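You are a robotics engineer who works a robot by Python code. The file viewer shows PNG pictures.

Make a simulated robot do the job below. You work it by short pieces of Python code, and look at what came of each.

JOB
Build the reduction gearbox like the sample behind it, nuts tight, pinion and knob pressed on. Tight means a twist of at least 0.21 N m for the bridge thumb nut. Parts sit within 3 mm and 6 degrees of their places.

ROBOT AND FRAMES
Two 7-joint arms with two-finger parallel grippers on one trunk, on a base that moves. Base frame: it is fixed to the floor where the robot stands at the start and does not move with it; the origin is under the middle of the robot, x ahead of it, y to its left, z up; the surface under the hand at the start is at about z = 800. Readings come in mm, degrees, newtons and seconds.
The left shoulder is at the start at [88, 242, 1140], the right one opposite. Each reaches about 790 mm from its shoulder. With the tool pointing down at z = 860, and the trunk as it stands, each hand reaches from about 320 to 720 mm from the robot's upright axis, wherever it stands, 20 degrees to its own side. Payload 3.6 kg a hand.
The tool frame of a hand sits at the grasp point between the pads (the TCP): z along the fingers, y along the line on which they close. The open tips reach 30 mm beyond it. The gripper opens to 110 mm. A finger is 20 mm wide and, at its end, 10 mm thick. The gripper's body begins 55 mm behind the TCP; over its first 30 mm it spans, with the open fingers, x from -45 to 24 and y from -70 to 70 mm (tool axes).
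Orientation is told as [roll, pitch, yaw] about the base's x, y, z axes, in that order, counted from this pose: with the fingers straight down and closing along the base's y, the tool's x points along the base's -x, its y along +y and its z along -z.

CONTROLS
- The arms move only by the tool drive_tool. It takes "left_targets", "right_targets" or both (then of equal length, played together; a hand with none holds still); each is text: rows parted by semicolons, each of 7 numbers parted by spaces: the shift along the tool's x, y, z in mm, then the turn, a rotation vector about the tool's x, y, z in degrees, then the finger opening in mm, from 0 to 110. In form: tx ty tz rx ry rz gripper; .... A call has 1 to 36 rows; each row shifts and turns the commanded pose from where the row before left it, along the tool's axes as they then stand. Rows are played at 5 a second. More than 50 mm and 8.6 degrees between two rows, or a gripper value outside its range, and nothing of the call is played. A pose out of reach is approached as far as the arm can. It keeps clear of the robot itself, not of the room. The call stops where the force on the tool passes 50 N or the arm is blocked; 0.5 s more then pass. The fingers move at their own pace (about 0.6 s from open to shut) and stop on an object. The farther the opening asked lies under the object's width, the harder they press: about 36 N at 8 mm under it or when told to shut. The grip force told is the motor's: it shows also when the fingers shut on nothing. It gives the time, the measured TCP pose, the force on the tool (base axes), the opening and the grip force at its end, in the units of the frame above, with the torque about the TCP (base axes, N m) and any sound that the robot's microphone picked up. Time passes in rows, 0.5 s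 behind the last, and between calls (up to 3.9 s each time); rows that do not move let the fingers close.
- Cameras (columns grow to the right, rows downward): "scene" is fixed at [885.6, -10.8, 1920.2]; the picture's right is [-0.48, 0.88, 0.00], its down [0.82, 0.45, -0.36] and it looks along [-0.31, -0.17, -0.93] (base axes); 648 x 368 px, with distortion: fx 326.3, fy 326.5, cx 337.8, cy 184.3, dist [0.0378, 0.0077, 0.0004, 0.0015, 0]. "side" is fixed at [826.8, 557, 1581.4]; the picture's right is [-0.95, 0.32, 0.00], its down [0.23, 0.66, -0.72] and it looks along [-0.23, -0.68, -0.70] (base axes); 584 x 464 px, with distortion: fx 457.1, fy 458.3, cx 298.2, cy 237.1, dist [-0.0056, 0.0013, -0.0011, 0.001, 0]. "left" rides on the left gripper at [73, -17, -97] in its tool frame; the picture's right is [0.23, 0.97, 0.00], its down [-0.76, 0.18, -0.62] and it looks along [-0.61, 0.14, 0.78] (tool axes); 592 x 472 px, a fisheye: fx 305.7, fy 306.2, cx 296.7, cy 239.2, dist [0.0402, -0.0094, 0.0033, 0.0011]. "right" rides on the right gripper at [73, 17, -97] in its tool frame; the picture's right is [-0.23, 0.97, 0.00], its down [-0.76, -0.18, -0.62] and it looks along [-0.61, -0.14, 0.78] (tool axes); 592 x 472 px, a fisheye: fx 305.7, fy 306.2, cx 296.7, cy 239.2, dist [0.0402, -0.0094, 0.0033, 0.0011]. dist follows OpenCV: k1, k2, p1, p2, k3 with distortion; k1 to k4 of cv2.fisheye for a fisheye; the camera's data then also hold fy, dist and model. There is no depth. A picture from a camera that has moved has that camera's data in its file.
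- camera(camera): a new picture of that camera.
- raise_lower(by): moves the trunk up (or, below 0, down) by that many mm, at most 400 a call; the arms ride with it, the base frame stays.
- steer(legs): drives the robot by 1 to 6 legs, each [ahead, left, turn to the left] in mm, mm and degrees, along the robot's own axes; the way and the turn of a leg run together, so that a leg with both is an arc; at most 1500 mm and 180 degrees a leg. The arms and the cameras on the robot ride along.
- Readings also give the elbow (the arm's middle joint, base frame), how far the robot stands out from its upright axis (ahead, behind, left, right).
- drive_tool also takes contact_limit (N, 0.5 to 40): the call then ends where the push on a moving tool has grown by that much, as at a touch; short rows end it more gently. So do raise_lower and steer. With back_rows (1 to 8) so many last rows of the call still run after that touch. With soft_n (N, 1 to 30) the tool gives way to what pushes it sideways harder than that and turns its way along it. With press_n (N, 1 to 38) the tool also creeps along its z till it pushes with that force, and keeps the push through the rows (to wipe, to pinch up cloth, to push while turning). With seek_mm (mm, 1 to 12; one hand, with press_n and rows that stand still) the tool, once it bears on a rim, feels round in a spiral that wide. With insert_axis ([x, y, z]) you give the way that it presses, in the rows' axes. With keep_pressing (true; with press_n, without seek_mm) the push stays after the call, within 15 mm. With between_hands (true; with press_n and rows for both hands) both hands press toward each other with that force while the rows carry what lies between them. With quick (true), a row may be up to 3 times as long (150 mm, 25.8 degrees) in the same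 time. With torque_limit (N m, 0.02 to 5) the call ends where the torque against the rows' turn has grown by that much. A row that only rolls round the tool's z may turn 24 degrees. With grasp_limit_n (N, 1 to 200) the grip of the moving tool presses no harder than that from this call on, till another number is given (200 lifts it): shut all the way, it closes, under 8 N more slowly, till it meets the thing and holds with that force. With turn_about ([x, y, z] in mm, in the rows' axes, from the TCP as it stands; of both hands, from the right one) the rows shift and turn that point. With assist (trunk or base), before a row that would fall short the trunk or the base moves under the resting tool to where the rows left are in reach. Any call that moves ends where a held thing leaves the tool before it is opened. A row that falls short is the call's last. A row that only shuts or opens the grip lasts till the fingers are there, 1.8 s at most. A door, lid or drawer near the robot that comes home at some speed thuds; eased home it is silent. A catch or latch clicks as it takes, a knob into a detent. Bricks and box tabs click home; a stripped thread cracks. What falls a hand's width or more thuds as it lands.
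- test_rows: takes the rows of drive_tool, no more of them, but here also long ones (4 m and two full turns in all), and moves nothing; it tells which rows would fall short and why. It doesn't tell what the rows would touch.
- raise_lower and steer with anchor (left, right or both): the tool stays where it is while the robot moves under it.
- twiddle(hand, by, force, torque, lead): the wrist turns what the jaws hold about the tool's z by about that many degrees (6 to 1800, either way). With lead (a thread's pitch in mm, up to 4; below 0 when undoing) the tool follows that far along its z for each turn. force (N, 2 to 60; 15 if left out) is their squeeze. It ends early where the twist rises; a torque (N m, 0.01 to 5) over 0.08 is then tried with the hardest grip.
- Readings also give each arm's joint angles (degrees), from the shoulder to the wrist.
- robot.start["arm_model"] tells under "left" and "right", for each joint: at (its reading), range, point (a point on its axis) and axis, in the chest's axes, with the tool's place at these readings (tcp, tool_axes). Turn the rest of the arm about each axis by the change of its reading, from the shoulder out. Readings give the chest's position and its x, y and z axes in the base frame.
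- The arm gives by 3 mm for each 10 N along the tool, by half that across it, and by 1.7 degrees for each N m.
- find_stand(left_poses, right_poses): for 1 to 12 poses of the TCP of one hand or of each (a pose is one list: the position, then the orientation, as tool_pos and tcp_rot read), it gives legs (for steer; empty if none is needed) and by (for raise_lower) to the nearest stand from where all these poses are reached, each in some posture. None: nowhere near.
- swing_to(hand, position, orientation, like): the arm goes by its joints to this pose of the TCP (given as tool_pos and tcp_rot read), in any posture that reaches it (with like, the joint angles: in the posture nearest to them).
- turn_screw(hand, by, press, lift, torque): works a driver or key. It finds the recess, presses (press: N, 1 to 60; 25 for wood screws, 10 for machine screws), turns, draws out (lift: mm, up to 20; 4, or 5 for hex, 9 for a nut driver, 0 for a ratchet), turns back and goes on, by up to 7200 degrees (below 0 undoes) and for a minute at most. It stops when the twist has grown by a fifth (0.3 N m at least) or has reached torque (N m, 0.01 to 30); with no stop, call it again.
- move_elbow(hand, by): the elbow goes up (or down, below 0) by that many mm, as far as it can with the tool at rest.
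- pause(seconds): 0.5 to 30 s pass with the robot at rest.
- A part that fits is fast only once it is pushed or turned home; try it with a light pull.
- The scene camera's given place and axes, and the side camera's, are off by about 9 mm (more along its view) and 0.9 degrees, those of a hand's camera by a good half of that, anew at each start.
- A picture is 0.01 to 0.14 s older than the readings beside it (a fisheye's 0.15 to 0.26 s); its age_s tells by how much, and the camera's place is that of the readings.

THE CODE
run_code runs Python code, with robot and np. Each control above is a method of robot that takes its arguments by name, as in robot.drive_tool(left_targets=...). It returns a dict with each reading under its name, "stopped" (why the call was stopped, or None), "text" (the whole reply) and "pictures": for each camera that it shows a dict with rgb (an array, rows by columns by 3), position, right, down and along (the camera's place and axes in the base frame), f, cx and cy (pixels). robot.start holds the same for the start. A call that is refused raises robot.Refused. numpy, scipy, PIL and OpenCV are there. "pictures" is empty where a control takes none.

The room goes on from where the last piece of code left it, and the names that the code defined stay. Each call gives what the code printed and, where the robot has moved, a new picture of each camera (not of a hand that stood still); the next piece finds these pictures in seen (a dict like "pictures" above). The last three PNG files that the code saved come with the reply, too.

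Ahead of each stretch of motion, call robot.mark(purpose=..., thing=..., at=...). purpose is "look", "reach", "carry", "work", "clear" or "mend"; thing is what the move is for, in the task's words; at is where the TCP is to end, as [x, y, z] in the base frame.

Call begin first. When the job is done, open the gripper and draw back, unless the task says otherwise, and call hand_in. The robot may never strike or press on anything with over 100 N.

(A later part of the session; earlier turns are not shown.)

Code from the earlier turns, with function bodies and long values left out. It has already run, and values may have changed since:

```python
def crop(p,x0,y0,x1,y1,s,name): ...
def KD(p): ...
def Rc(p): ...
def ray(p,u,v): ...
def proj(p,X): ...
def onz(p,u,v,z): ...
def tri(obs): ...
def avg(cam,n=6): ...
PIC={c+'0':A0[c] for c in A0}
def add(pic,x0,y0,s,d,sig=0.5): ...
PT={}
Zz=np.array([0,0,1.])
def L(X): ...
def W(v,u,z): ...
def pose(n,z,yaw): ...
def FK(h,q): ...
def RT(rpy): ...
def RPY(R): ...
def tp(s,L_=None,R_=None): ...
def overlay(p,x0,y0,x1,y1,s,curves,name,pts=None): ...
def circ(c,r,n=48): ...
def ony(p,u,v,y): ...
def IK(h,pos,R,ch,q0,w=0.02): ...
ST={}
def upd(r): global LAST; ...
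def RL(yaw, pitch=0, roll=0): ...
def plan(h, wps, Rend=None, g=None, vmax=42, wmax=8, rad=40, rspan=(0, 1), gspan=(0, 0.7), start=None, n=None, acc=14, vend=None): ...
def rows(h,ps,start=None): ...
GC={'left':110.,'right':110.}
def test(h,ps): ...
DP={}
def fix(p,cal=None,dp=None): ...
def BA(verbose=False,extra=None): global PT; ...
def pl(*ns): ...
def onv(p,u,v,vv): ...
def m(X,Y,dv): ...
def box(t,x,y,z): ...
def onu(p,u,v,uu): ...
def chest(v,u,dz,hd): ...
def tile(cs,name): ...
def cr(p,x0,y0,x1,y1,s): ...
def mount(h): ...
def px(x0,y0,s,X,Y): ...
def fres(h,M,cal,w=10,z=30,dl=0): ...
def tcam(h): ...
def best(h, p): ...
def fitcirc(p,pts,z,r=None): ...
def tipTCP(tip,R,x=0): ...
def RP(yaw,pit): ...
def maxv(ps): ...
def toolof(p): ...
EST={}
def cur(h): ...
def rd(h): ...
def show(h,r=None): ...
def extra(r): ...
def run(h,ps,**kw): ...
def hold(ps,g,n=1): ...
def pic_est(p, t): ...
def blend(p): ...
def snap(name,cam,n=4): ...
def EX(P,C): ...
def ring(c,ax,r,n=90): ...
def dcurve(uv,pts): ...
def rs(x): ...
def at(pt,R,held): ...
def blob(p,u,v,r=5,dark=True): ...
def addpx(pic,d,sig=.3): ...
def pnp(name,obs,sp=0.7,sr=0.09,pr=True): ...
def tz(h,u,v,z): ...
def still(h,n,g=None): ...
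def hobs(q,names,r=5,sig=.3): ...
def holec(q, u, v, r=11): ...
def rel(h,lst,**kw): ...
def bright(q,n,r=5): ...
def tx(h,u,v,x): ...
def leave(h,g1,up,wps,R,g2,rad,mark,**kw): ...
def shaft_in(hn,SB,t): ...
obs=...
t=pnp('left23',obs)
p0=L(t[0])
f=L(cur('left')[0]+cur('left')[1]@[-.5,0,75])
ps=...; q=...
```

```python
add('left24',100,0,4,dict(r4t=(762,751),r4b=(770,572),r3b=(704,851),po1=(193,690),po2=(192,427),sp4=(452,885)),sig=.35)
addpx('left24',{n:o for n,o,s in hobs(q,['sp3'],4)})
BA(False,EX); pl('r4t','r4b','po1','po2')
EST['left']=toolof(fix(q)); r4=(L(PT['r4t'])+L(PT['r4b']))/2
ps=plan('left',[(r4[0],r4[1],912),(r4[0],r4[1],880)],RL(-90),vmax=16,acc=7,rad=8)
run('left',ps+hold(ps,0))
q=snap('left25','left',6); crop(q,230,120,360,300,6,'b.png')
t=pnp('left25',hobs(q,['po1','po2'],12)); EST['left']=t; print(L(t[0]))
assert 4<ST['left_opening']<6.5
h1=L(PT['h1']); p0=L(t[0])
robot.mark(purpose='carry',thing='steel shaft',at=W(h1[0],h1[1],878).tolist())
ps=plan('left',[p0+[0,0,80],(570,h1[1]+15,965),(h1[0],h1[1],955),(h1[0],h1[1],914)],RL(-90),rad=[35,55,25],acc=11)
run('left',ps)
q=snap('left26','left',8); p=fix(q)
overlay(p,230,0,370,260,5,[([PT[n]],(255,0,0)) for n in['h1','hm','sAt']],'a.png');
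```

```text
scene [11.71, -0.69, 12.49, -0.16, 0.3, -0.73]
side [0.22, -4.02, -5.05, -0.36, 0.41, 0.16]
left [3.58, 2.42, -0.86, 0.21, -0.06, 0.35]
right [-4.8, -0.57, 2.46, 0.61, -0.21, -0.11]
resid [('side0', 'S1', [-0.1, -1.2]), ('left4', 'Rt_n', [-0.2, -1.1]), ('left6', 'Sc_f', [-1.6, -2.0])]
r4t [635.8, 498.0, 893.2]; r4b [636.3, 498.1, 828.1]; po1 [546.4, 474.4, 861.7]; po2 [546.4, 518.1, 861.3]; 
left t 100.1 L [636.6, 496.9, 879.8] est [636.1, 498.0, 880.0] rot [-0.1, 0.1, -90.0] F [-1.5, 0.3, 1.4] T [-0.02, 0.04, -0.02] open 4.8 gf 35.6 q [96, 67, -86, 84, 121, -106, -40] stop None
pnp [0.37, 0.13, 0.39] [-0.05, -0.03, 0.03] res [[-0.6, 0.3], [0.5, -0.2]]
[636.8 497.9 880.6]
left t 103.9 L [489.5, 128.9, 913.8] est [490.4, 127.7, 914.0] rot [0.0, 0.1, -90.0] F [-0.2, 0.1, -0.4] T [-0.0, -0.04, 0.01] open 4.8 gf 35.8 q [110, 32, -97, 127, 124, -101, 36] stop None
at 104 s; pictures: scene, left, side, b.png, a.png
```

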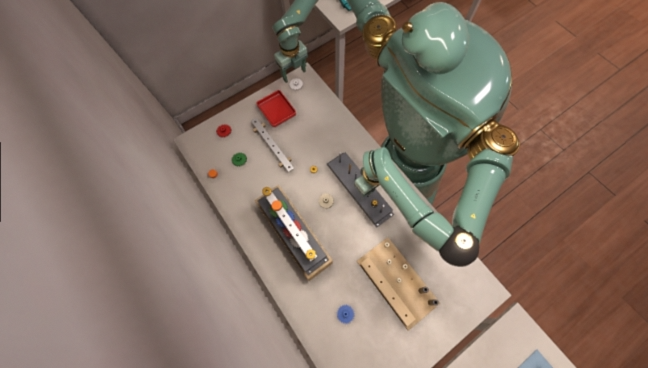

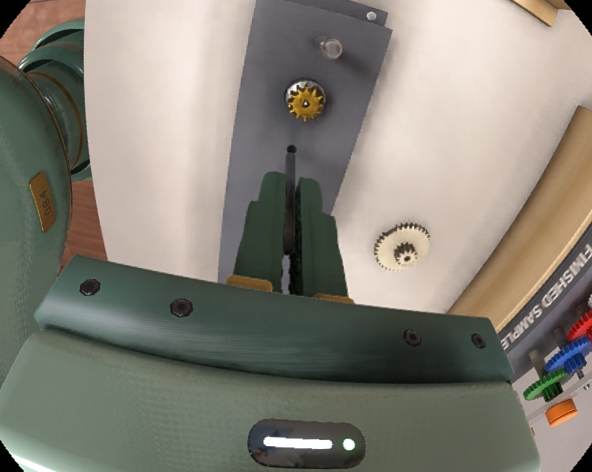

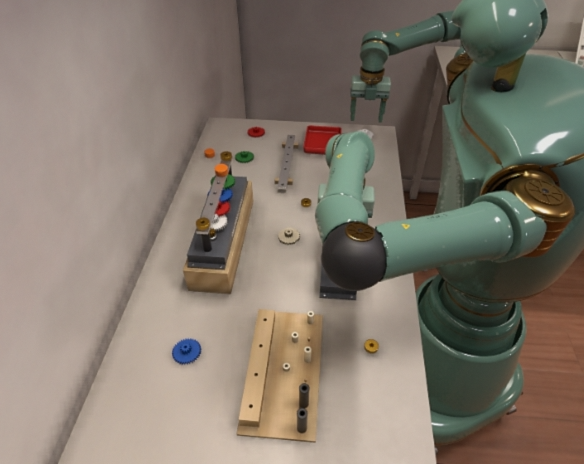

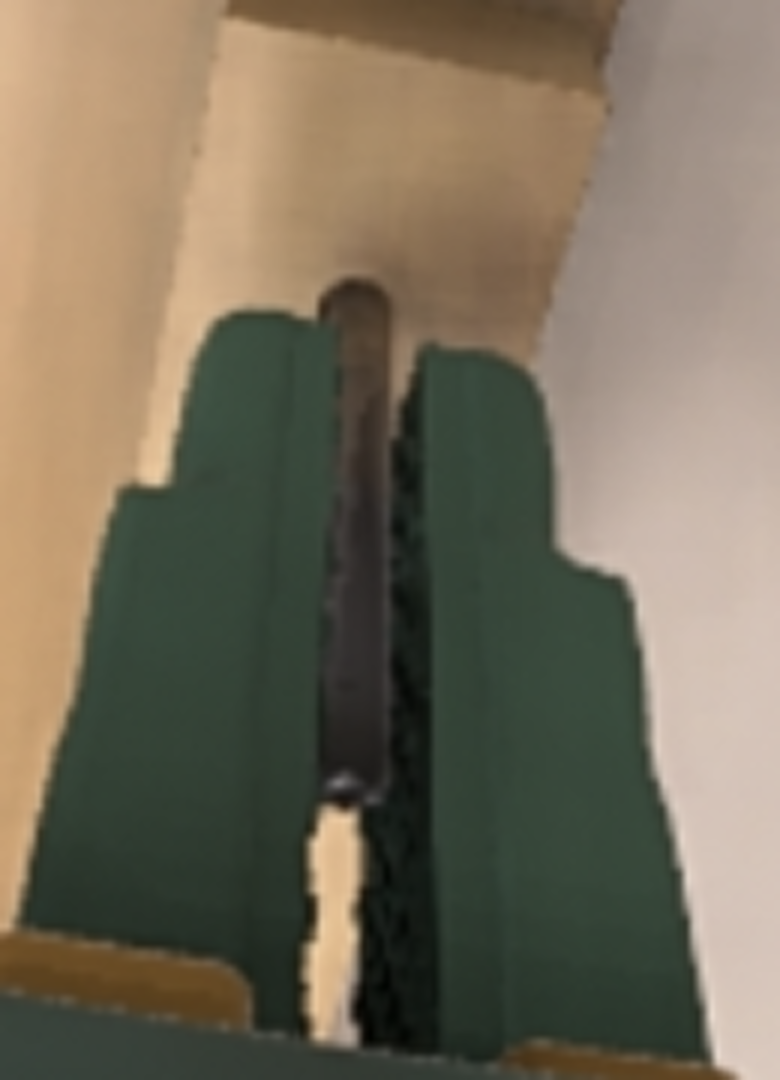

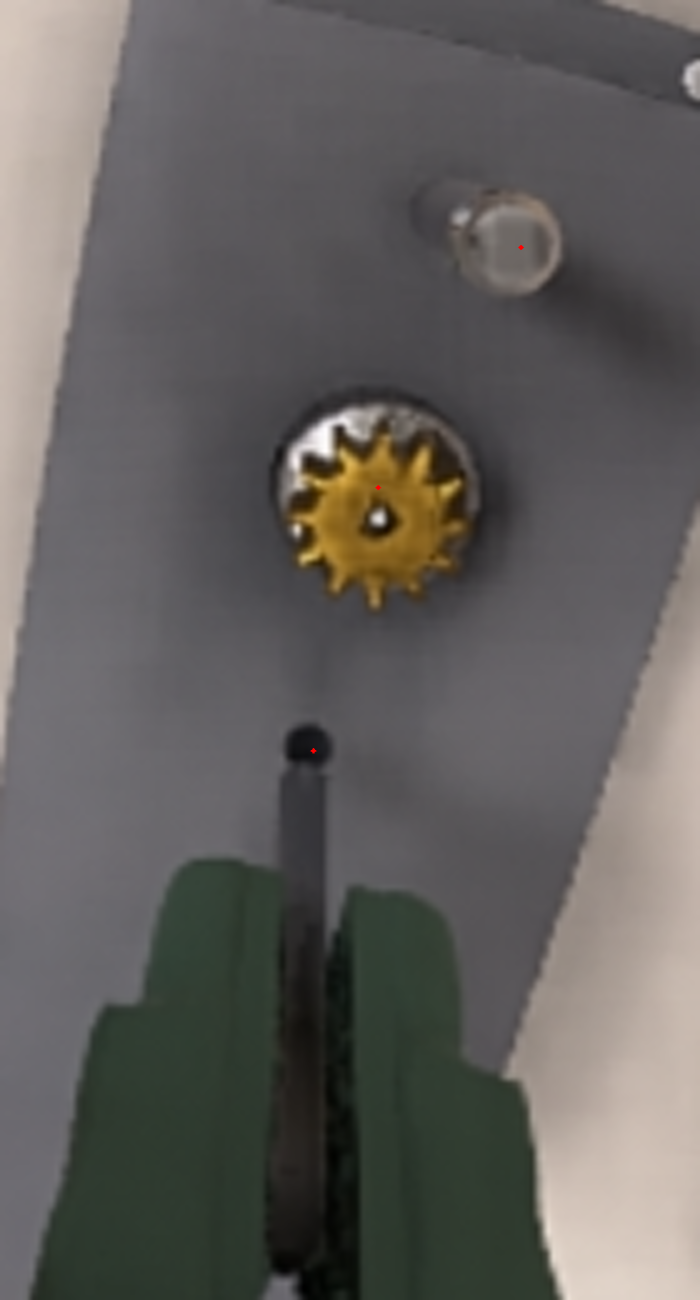

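```python
add('left26',230,0,5,dict(h1=(309,747),sAt=(514,244),pin=(379,518)),sig=.3)
addpx('left26',dict(cream=blob(q,407,259,3)),.5); addpx('left26',dict(cAf=(392.5,29.5)),1)
BA(False,EX); t=toolof(fix(q)); EST['left']=t; print(L(t[0]),np.round(DP['left26'],2)); pl('h1','sAt','pin')
f=shaft_in('h1',np.array([0.0,-0.1,76.5]),t)
if f[2]<804.5:
    s4=L(PT['sp4'])
    ps=leave('left',20,70,[(560,260,950),(s4[0],s4[1],920),(s4[0],s4[1],868)],RL(-90),24,[20,80,40],['steel shaft'])
    robot.mark(purpose='reach',thing='10 mm spacer',at=W(s4[0],s4[1],836).tolist())
    run('left',ps)
    q=snap('left27','left',6); p=fix(q)
    overlay(p,160,20,460,260,4,[([PT[n]],(255,0,0)) for n in['r3b','r4b','r2b','sp3','sp4','po1','po2']],'a.png');
```

```text
scene [11.7, -0.77, 12.47, -0.17, 0.31, -0.73]
side [0.28, -4.06, -5.1, -0.36, 0.41, 0.16]
left [3.56, 2.41, -0.89, 0.21, -0.05, 0.36]
right [-4.8, -0.55, 2.48, 0.62, -0.21, -0.11]
resid [('side0', 'S1', [-0.1, -1.2]), ('left4', 'Rt_n', [-0.2, -1.1]), ('left6', 'Sc_f', [-1.6, -2.0])]
[489.2 129.1 913.9] [ 0.3 -0.2  0.4 -0.   0.   0. ]
h1 [490.4, 127.7, 823.3]; sAt [490.5, 198.2, 895.9]; pin [490.9, 162.7, 837.2]; 
left t 105.7 L [491.1, 127.7, 898.8] est [491.1, 127.7, 898.8] rot [-0.1, 0.1, -90.0] F [0.4, 1.3, 0.8] T [0.03, 0.05, 0.03] open 4.8 gf 36.2 q [108, 31, -98, 127, 121, -100, 36] stop stopped in row 6 (left hand): the force on the tool changed by as much as was asked; the commanded pose now lies on the row's line, as far along as the tool got
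  >> ["stopped in row 6 (left hand): the force on the tool changed by as much as was asked; the commanded pose now lies on the row's line, as far along as the tool got"]
foot [490.8 127.8 822.3]
at 106 s; pictures: scene, left, side
```

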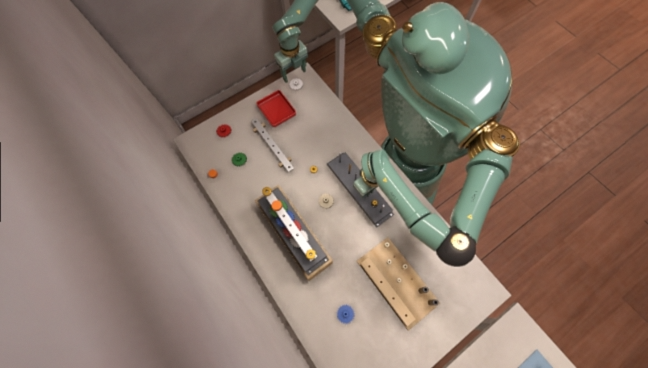

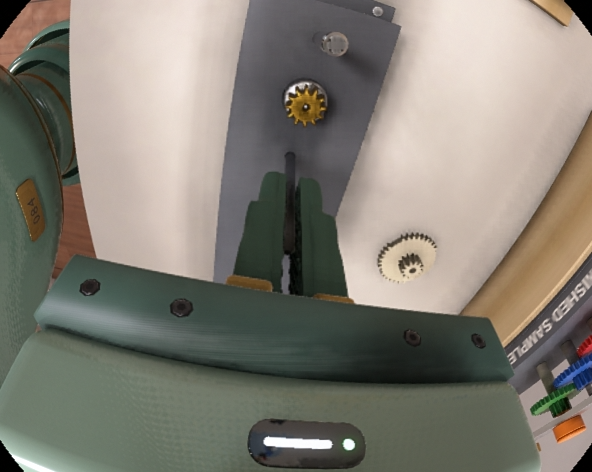

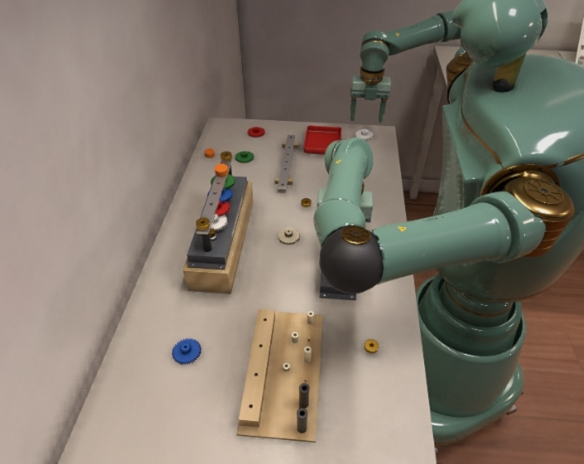

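```python
q=snap('left27','left',8)
def enh(c,g=2.2): return np.clip(c.astype(float)*g,0,255).astype(np.uint8)
tile([enh(cr(q,270,135,310,185,18)),enh(cr(PIC['left23'],270,135,310,185,18))],'a.png')
```

```text
at 106 s; pictures: a.png
```

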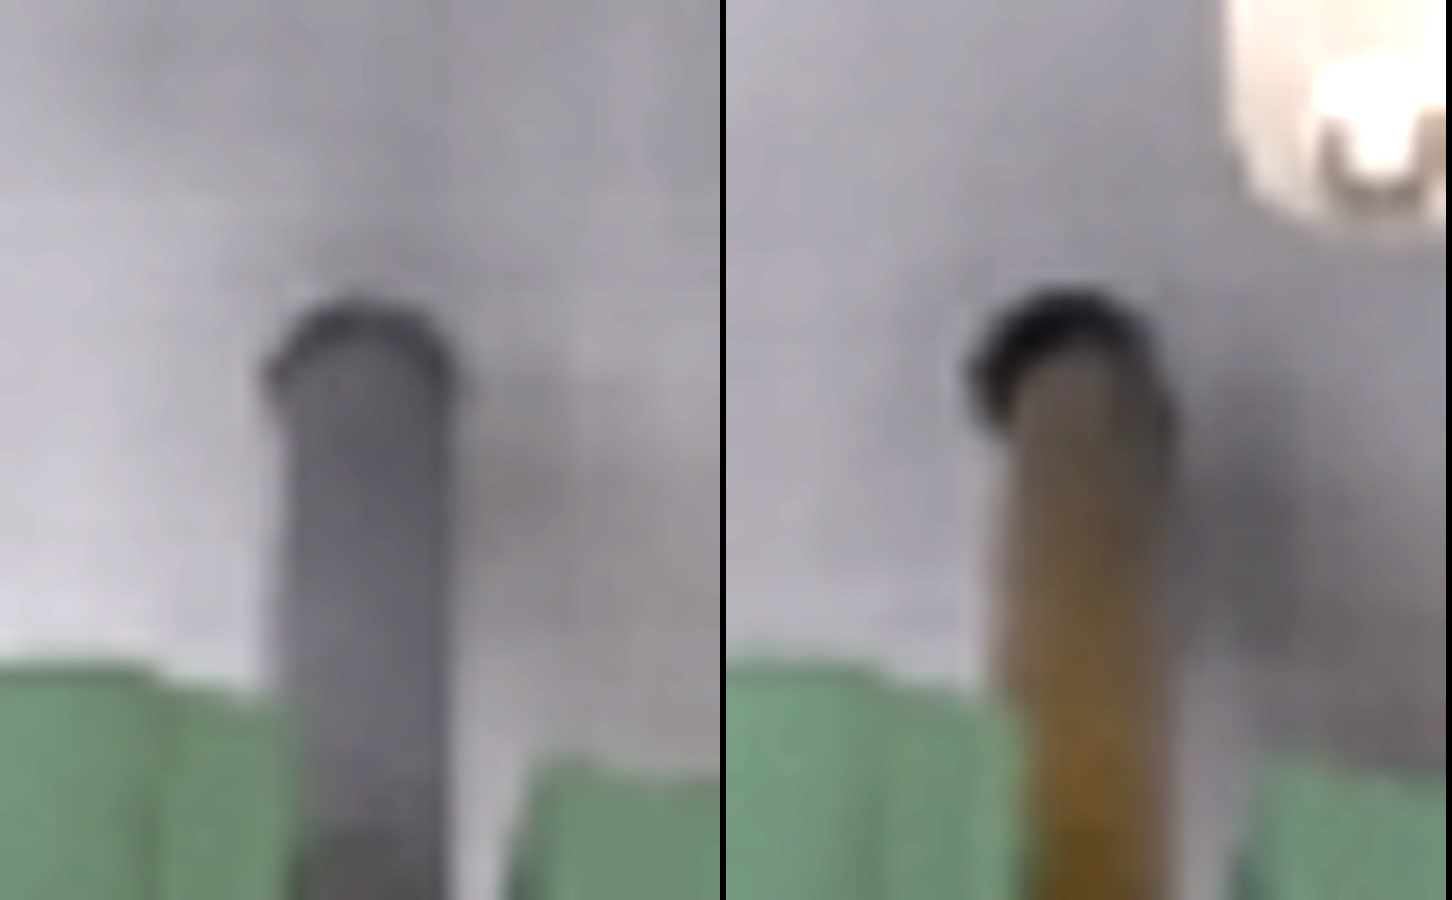

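```python
p0=L(cur('left')[0])
ps=plan('left',[p0+[-0.3,0.8,0],p0+[-0.3,0.8,-26]],rad=0.3,vmax=4.5,acc=2)
run('left',ps,contact_limit=9)
f=L(cur('left')[0]+cur('left')[1]@[0,0,76.5]); print(f)
if f[2]<804.5:
    s4=L(PT['sp4'])
    ps=leave('left',20,70,[(560,260,950),(s4[0],s4[1],920),(s4[0],s4[1],868)],RL(-90),24,[20,80,40],['steel shaft'])
    robot.mark(purpose='reach',thing='10 mm spacer',at=W(s4[0],s4[1],836).tolist())
    run('left',ps)
    q=snap('left28','left',6); p=fix(q)
    overlay(p,160,20,460,260,4,[([PT[n]],(255,0,0)) for n in['r3b','r4b','r2b','sp3','sp4','po1','po2']],'a.png');
```

```text
left t 107.9 L [490.4, 127.4, 878.3] est [490.4, 127.4, 878.3] rot [-0.1, 0.1, -90.0] F [-0.8, 1.2, 2.1] T [0.06, 0.05, 0.0] open 4.8 gf 36.3 q [105, 31, -99, 126, 117, -99, 36] stop stopped in row 9 (left hand): the force on the tool changed by as much as was asked; the commanded pose now lies on the row's line, as far along as the tool got
  >> ["stopped in row 9 (left hand): the force on the tool changed by as much as was asked; the commanded pose now lies on the row's line, as far along as the tool got"]
[490.3 127.5 801.8]
left t 111.4 L [586.4, 409.7, 870.1] est [583.9, 408.3, 868.0] rot [0.0, -0.4, -90.0] F [-0.0, 0.1, -0.3] T [0.03, -0.01, -0.02] open 23.6 gf 0.0 q [98, 70, -91, 107, 118, -102, -21] stop None
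at 111 s; pictures: scene, left, side, a.png
```

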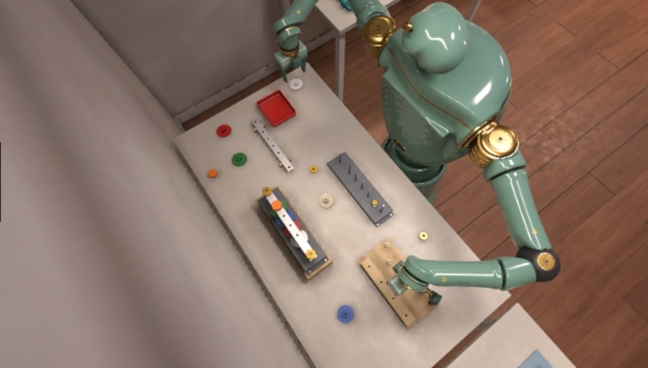

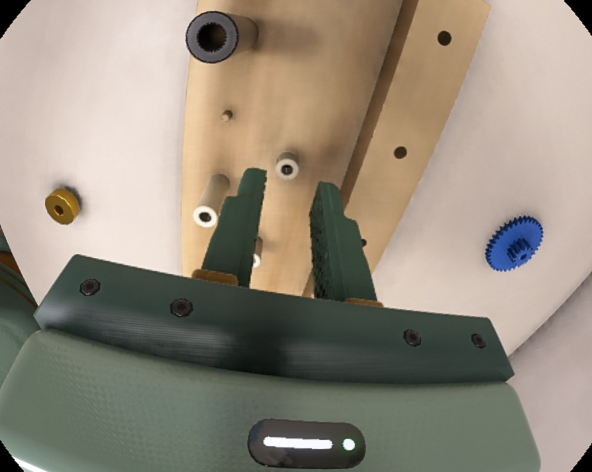

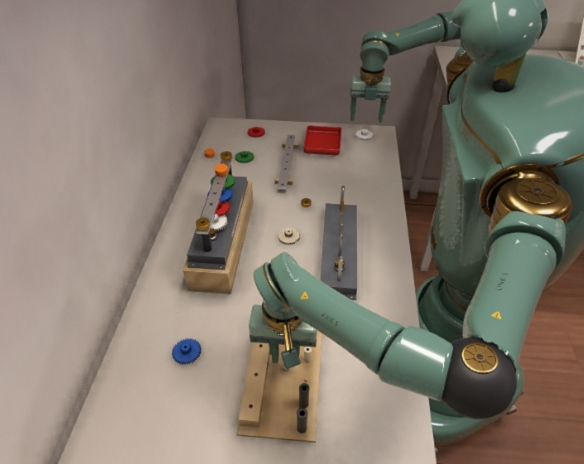

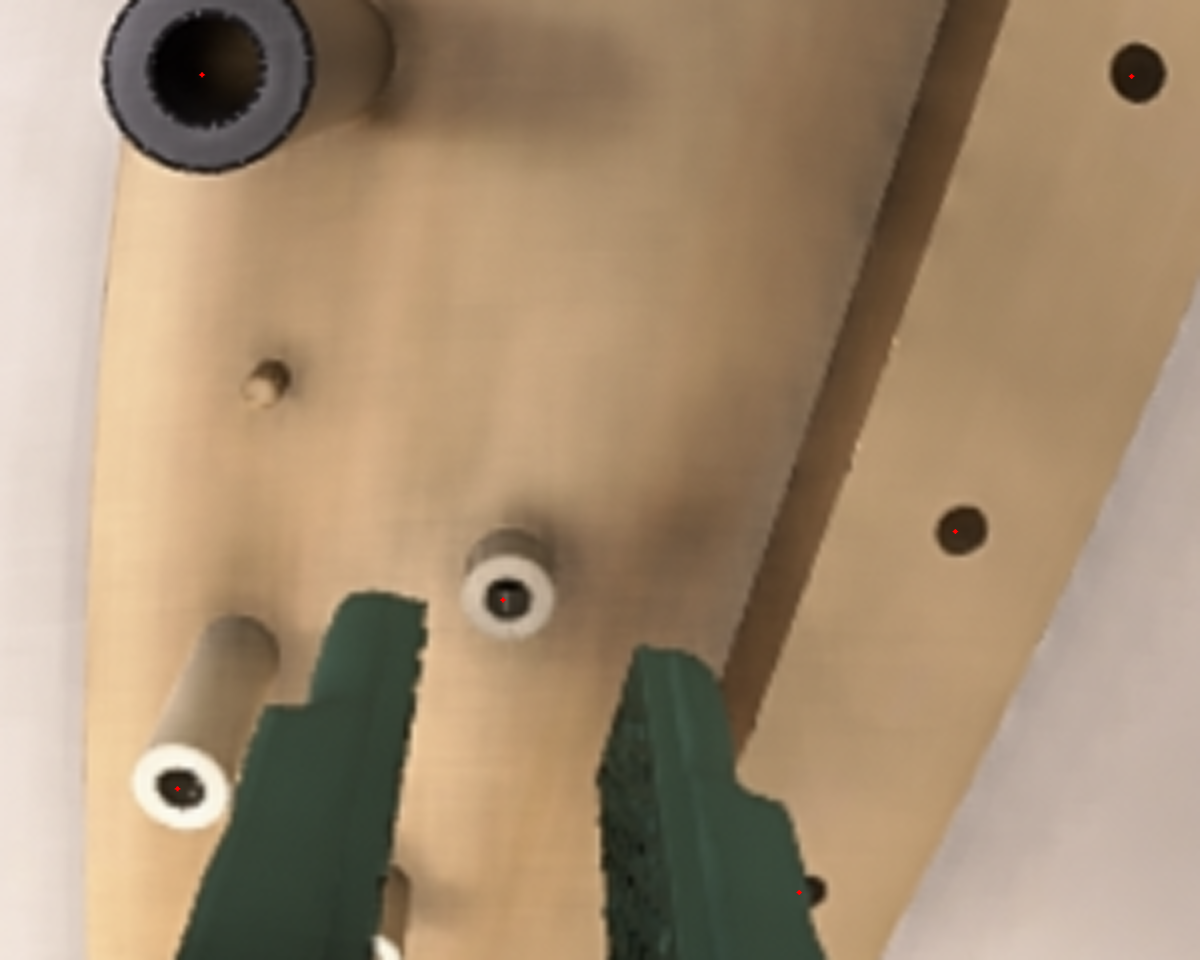

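```python
add('left28',160,20,4,dict(sp4=(508,598),sp3=(181,787),po1=(208,69),r3b=(962,530),r4b=(1138,72)),sig=.3)
addpx('left28',dict(nut2=blob(q,58.5,209.5,5)),.6)
BA(False,EX); pl('sp4','sp3','sp2','sp1','po1','nut2')
EST['left']=toolof(fix(q)); s4=L(PT['sp4'])
ps=plan('left',[(s4[0],s4[1],852),(s4[0],s4[1],s4[2]-7.5+30)],RL(-90),vmax=12,acc=6,rad=6)
run('left',ps+hold(ps,0))
q=snap('left29','left',6); crop(q,255,160,335,250,10,'b.png')
t=pnp('left29',hobs(q,['sp3','r3b','r4b'],8)+[('po1',holec(q,*proj(fix(q),PT['po1'])[0],28),.6)]); EST['left']=t; print(L(t[0]))
```

```text
scene [11.67, -0.85, 12.32, -0.17, 0.31, -0.72]
side [0.17, -4.04, -5.17, -0.36, 0.41, 0.18]
left [3.55, 2.39, -0.89, 0.2, -0.05, 0.37]
right [-4.8, -0.55, 2.48, 0.62, -0.21, -0.1]
resid [('side0', 'S1', [-0.1, -1.2]), ('left4', 'Rt_n', [-0.2, -1.1]), ('left6', 'Sc_f', [-1.6, -2.0])]
sp4 [584.0, 408.4, 813.5]; sp3 [545.9, 386.4, 840.2]; sp2 [573.4, 344.8, 821.9]; sp1 [546.0, 298.6, 831.0]; po1 [546.5, 474.6, 861.8]; nut2 [422.7, 347.5, 810.1]; 
left t 113.3 L [582.6, 408.6, 836.9] est [584.0, 408.4, 836.0] rot [0.2, 0.0, -90.0] F [-1.9, -0.9, 4.8] T [-0.04, 0.09, -0.03] open 11.4 gf 36.3 q [93, 69, -92, 107, 112, -96, -23] stop None
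pnp [0.79, -0.5, -0.58] [0.04, 0.05, 0.07] res [[0.1, -0.3], [-0.1, 0.2], [0.1, -0.1], [-0.1, 0.3]]
[582.7 408.5 836. ]
at 113 s; pictures: scene, left, side, b.png
```

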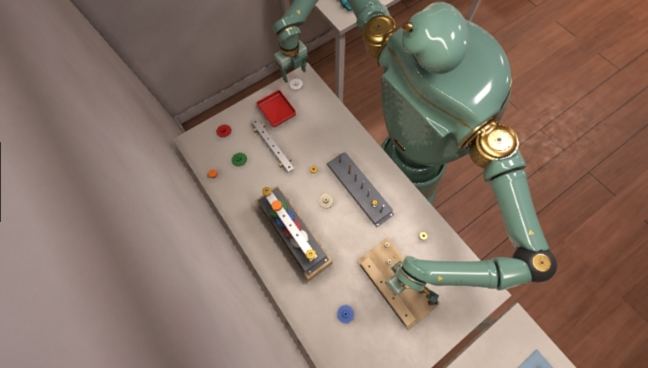

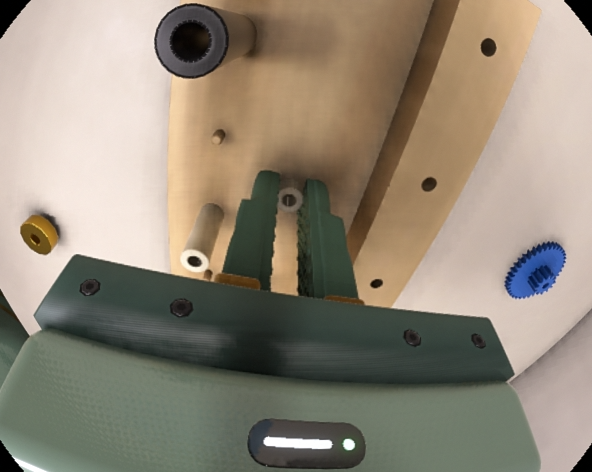

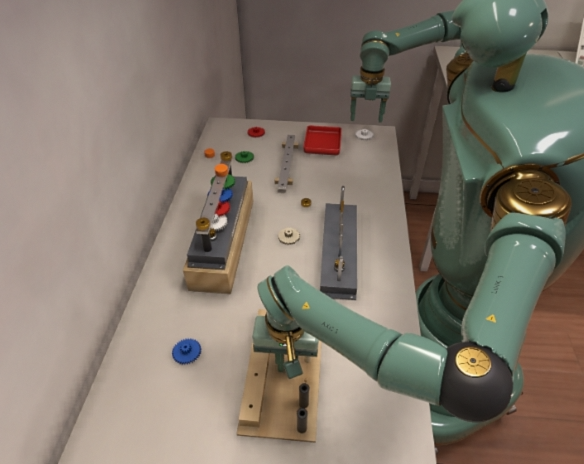

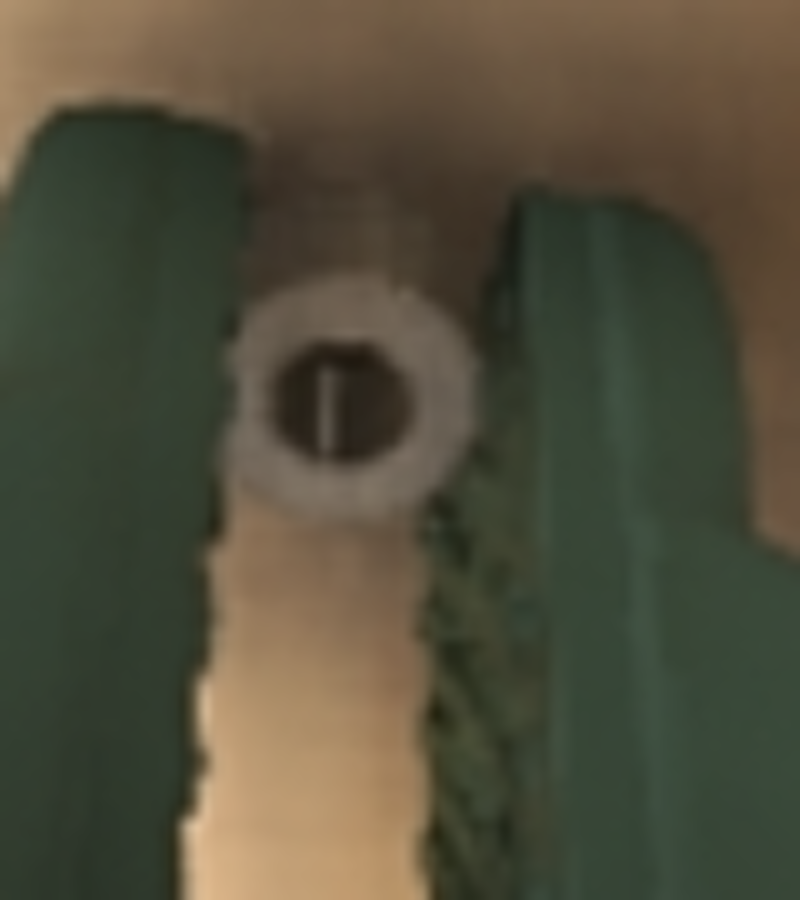

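```python
c=tz('left',*px(255,160,10,344,403),t[0][2]-s4[2]); print(np.round(c,2).tolist())
SP=np.array([c[0],c[1],c[2]+10]); p0=L(t[0])
robot.mark(purpose='carry',thing='10 mm spacer',at=W(h1[0],h1[1],856).tolist())
ps=plan('left',[p0+[0,0,80],(560,230,965),(h1[0]+10,h1[1]+10,965),(h1[0],h1[1],941)],RL(-90),rad=[40,60,20],acc=11)
run('left',ps)
q=snap('left30','left',8); p=fix(q)
overlay(p,240,10,360,230,6,[([PT[n]],(255,0,0)) for n in['h1','pin','sAt']]+[([W(h1[0],h1[1],890.5)],(0,255,0))],'a.png');
```

```text
[0.23, 0.24, 22.51]
left t 116.3 L [491.5, 125.5, 936.2] est [490.4, 127.7, 941.0] rot [0.2, 0.1, -89.9] F [0.1, 0.7, 1.0] T [-0.01, 0.01, 0.0] open 11.4 gf 35.8 q [115, 31, -96, 126, 129, -101, 36] stop None
at 116 s; pictures: scene, left, side, a.png
```

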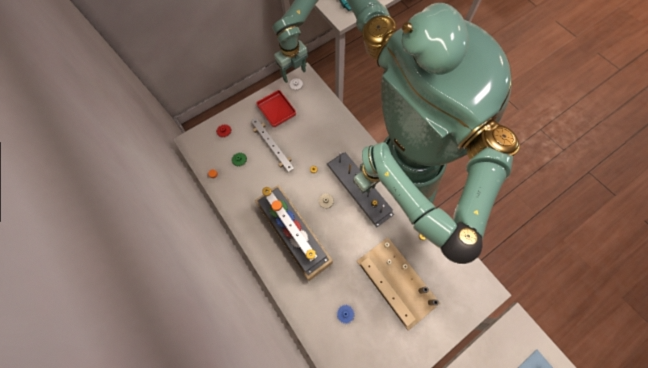

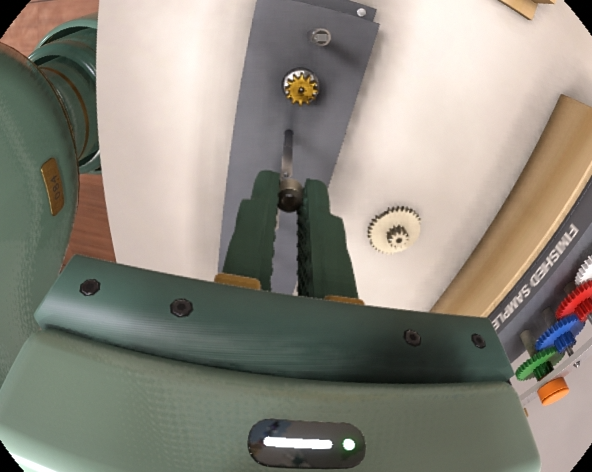

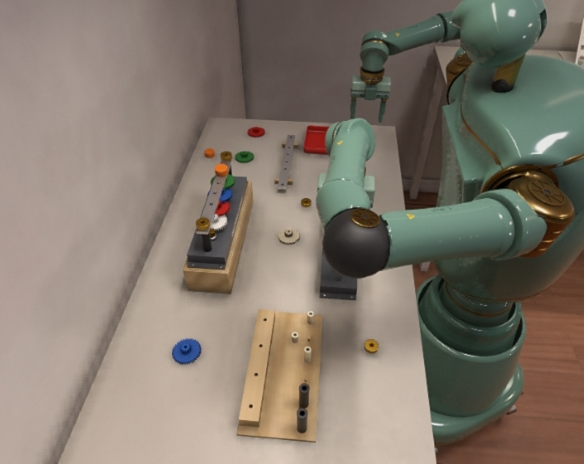

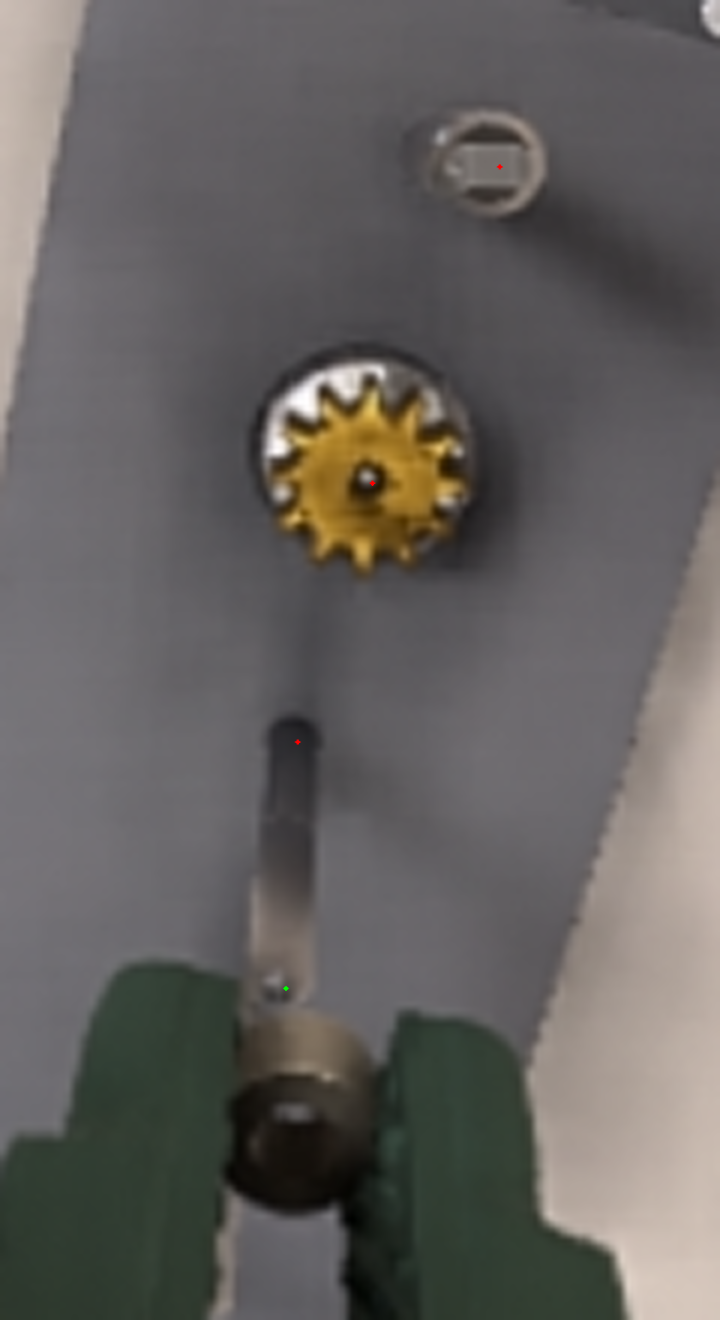

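```python
add('left30',240,10,6,dict(sAt=(490,163),pin=(367,479),h1=(293,742)),sig=.35)
addpx('left30',dict(cream=blob(q,399,240,3)),.5)
BA(False,EX); t=toolof(fix(q)); EST['left']=t; print(L(t[0]),np.round(DP['left30'],2)); pl('pin')
T1=L(onz(fix(q),*px(240,10,6,278,989),890.7)); print('shaft top',T1)
def thread(h,top,base,HB,R,length,clear=3,cl=7,vmax=5,extra_depth=3):
    # HB: bore's lower mouth in tool axes; goes to the top, then down along the shaft to its base
    top=np.array(top,float); base=np.array(base,float)
    ps=plan(h,[at(top+[0,0,clear+2],R,HB),at(top+[0,0,-6],R,HB),at(base-[0,0,extra_depth],R,HB)],R,vmax=vmax,acc=3,rad=2,rspan=(0,.1))
    run(h,ps,contact_limit=cl)
    f=L(rd(h)[0]+rd(h)[1]@HB); print('foot',f); return f
f=thread('left',T1,L(PT['h1']),SP,RL(-90),10)
q=snap('left31','left',4); crop(q,230,100,360,300,5,'a.png')
```

```text
scene [11.64, -0.86, 12.29, -0.17, 0.31, -0.72]
side [0.17, -4.05, -5.25, -0.36, 0.41, 0.18]
left [3.55, 2.4, -0.9, 0.2, -0.05, 0.38]
right [-4.8, -0.55, 2.48, 0.62, -0.21, -0.11]
resid [('side0', 'S1', [-0.1, -1.2]), ('left4', 'Rt_n', [-0.2, -1.1]), ('left6', 'Sc_f', [-1.6, -2.0])]
[492.3 126.  936.4] [ 0.4 -0.2  0.  -0.   0.   0. ]
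pin [490.9, 162.8, 837.2]; 
shaft top [490.3 127.5 890.7]
left t 120.5 L [489.5, 127.0, 855.9] est [490.1, 127.5, 852.8] rot [0.2, 0.1, -90.0] F [0.7, -0.0, 4.6] T [0.03, 0.07, -0.02] open 11.4 gf 36.1 q [102, 30, -100, 126, 112, -98, 36] stop None
foot [489.9 127.2 823.4]
at 121 s; pictures: scene, left, side, a.png
```

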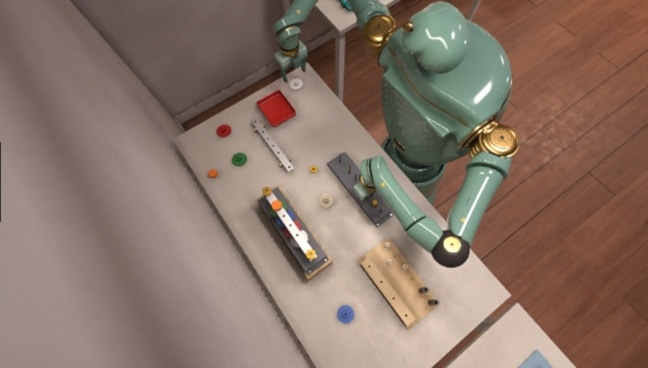

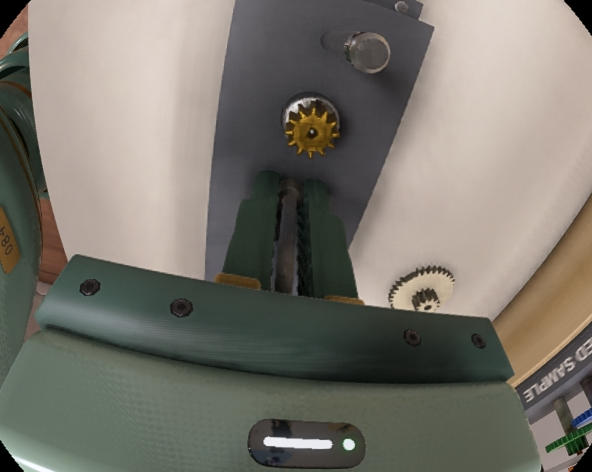

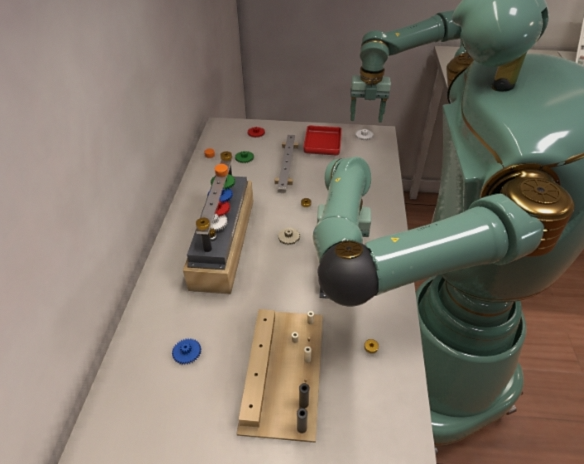

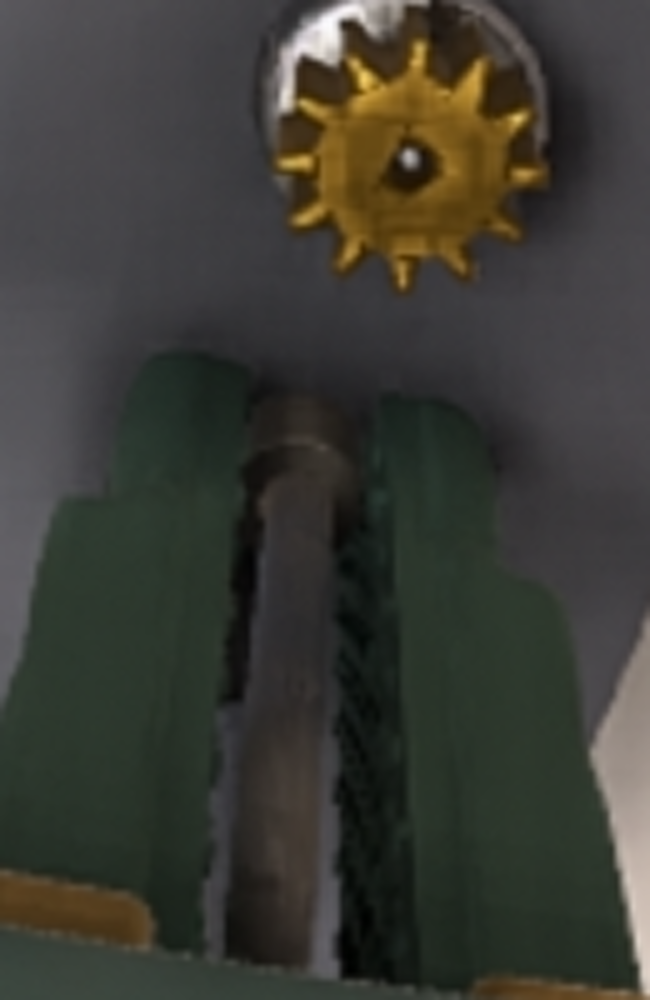

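```python
def leave(h,g1,up,wps,R,g2,rad,mark,ease=0,**kw):
    p,Ra=cur(h); p=p+ease*Zz; p0=L(p)
    robot.mark(purpose='clear',thing=mark[0],at=W(p0[0],p0[1],p0[2]+up).tolist())
    GC[h]=float(g1)
    kw.setdefault('gspan',(.35,.85)); kw.setdefault('rspan',(.3,.85))
    return [(p,Ra,float(g1))]+plan(h,[p0+[0,0,up]]+list(wps),R,g=g2,rad=rad,start=(p,Ra),**kw)
def go(h,ps,thing,atp,purpose='reach'):
    robot.mark(purpose=purpose,thing=thing,at=W(*atp).tolist()); return run(h,ps)
s2=L(PT['sp2'])
ps=leave('left',22,100,[(555,260,950),(s2[0],s2[1],925),(s2[0],s2[1],872)],RL(-90),22,[22,70,35],['10 mm spacer'],ease=2)
go('left',ps,'19 mm spacer',(s2[0],s2[1],841))
q=snap('left32','left',6); p=fix(q)
overlay(p,160,20,460,260,4,[([PT[n]],(255,0,0)) for n in['r3b','r1b','r2b','sp3','sp2','sp1']],'a.png');
```

```text
left t 123.5 L [573.8, 347.1, 874.2] est [573.4, 344.8, 872.0] rot [0.1, 0.1, -90.0] F [-0.1, 0.2, -0.5] T [-0.0, 0.03, 0.01] open 22.2 gf 0.0 q [100, 64, -93, 114, 118, -102, -8] stop None
at 124 s; pictures: scene, left, side, a.png
```

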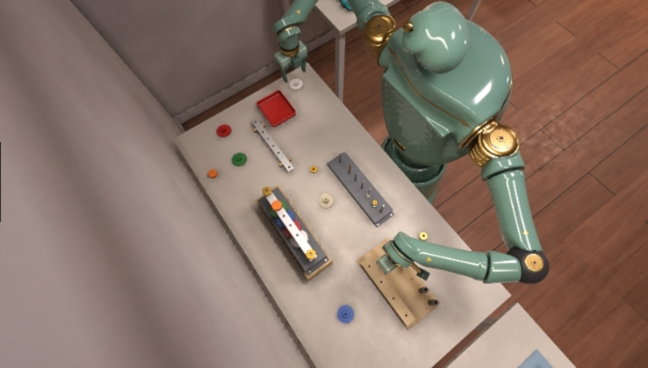

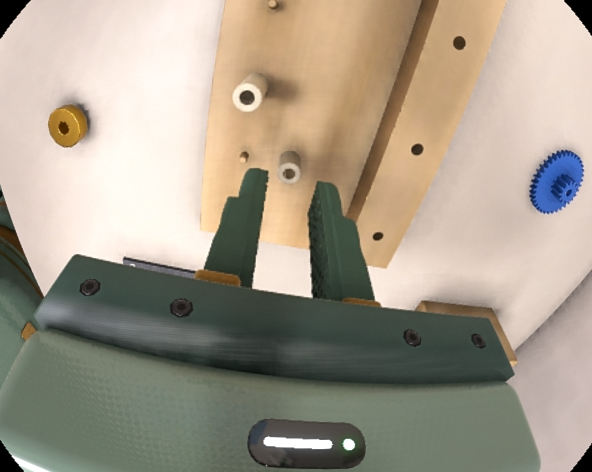

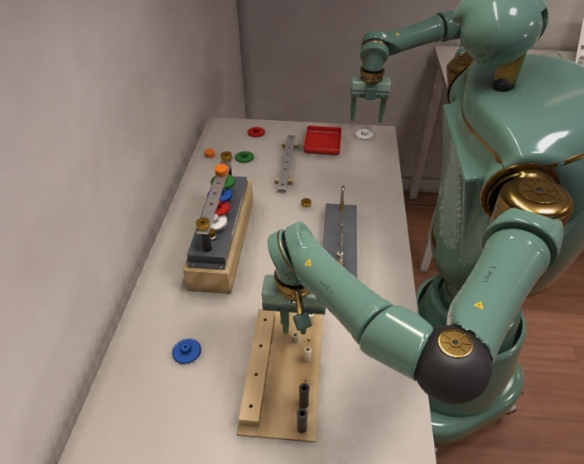

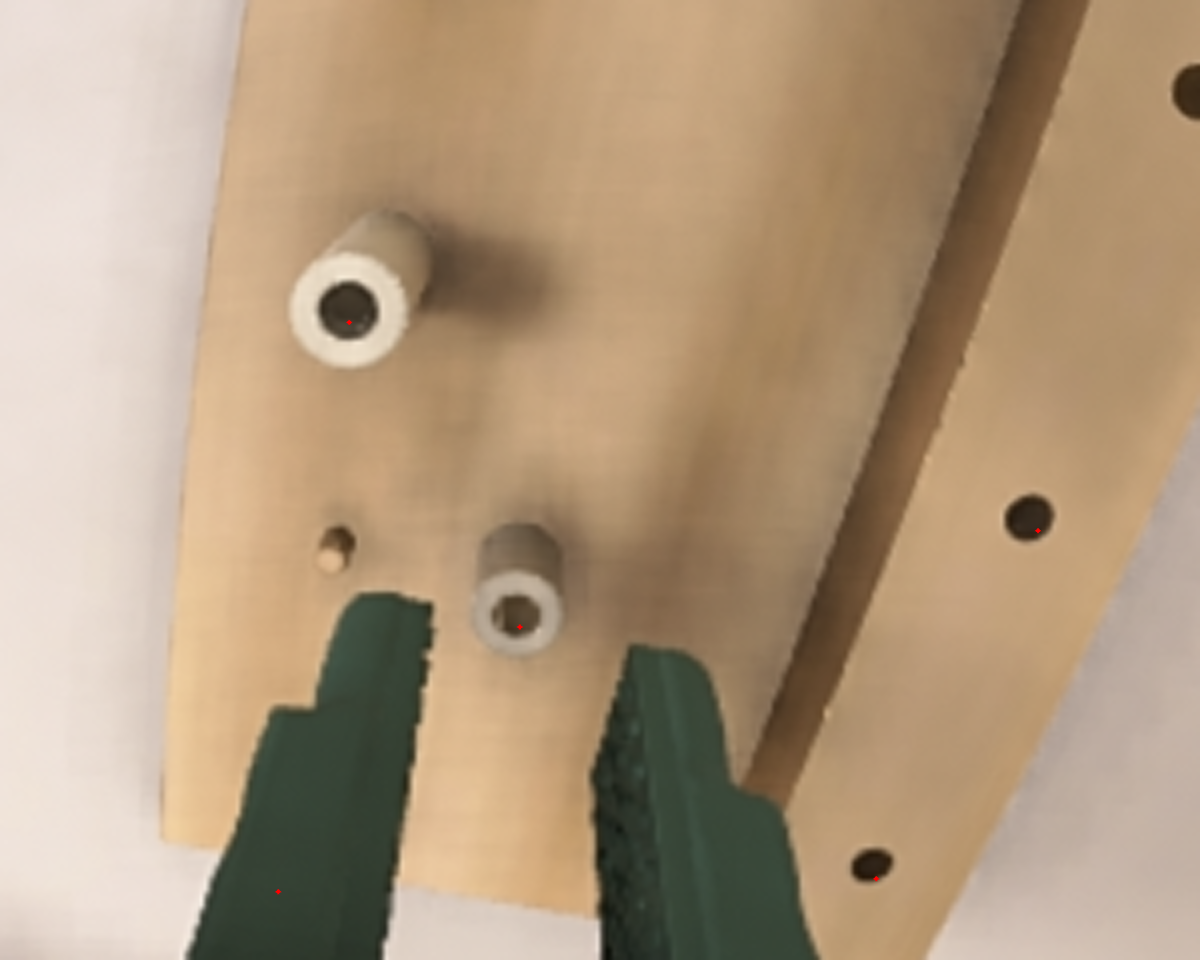

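```python
add('left32',160,20,4,dict(sp2=(517,614),sp3=(348,310),r2b=(1029,517),r1b=(872,865)),sig=.3)
addpx('left32',dict(nut2=blob(q,64,128,9),r3b=blob(q,459,43,9)),.4)
BA(False,EX); pl('sp2','sp3','nut2')
EST['left']=toolof(fix(q)); s2=L(PT['sp2'])
def grab_spacer(n,depth,name,refs):
    s=L(PT[n])
    ps=plan('left',[(s[0],s[1],s[2]+36),(s[0],s[1],s[2]-depth+30)],RL(-90),vmax=12,acc=6,rad=6)
    run('left',ps+hold(ps,0))
    q=snap(name,'left',6)
    t=pnp(name,hobs(q,refs,9)); print(L(t[0]))
    uv=holec(q,*proj(fix(q),PT[n])[0],10.5)
    c=tz('left',*uv,t[0][2]-s[2]); print('top in tool',np.round(c,2).tolist())
    overlay(tcam('left')|{'rgb':q['rgb']},255,150,335,250,8,[(ring(c,[0,0,1],3),(255,0,0)),(ring(c,[0,0,1],6),(255,0,0))],'b.png')
    F=L(ST['left_wrist_force'])[2]
    EST['left']=(t[0]-Zz*max(0,F)/2.4,t[1]); return c,t
c,t=grab_spacer('sp2',10,'left33',['sp3','r2b','r3b'])
assert 10<ST['left_opening']<13
SP=np.array([c[0],c[1],c[2]+18.6]); p0=L(t[0]); h2=L(PT['h2'])
ps=plan('left',[p0+[0,0,75],(560,200,970),(h2[0]+10,h2[1]+10,972),(h2[0],h2[1],909+SP[2])],RL(-90),rad=[40,60,20],acc=11)
go('left',ps,'19 mm spacer',(h2[0],h2[1],862),'carry')
q=snap('left34','left',8); p=fix(q)
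overlay(p,240,10,360,230,6,[([PT[n]],(255,0,0)) for n in['h2','pin']]+[([W(h2[0],h2[1],890.7)],(0,255,0)),([W(*T1)],(0,255,0))],'a.png');
```

```text
scene [11.61, -0.91, 12.16, -0.18, 0.31, -0.72]
side [0.41, -3.92, -5.59, -0.36, 0.4, 0.18]
left [3.55, 2.48, -0.89, 0.23, -0.05, 0.38]
right [-4.78, -0.54, 2.49, 0.62, -0.21, -0.11]
resid [('side0', 'S1', [-0.1, -1.3]), ('left4', 'Rt_n', [-0.2, -1.1]), ('left6', 'Sc_f', [-1.5, -2.0])]
sp2 [573.3, 344.9, 821.7]; sp3 [545.8, 386.5, 839.9]; nut2 [422.6, 347.6, 809.7]; 
left t 125.4 L [572.7, 344.1, 839.5] est [573.3, 344.9, 841.7] rot [-0.1, 0.1, -90.0] F [-0.6, -0.2, 0.7] T [-0.01, -0.01, 0.01] open 11.8 gf 35.8 q [95, 63, -94, 113, 112, -98, -10] stop None
pnp [-0.21, -0.02, -0.75] [0.02, -0.02, -0.01] res [[0.0, 0.0], [-0.1, -0.1], [0.1, -0.0]]
[572.3 344.  839. ]
top in tool [0.47, 0.21, 17.37]
left t 128.4 L [490.1, 92.5, 944.7] est [490.1, 91.8, 945.0] rot [0.2, -0.3, -89.9] F [-0.4, 1.1, -0.5] T [-0.03, 0.02, -0.05] open 11.8 gf 35.7 q [115, 24, -96, 122, 130, -100, 38] stop None
at 128 s; pictures: scene, left, side, b.png, a.png
```

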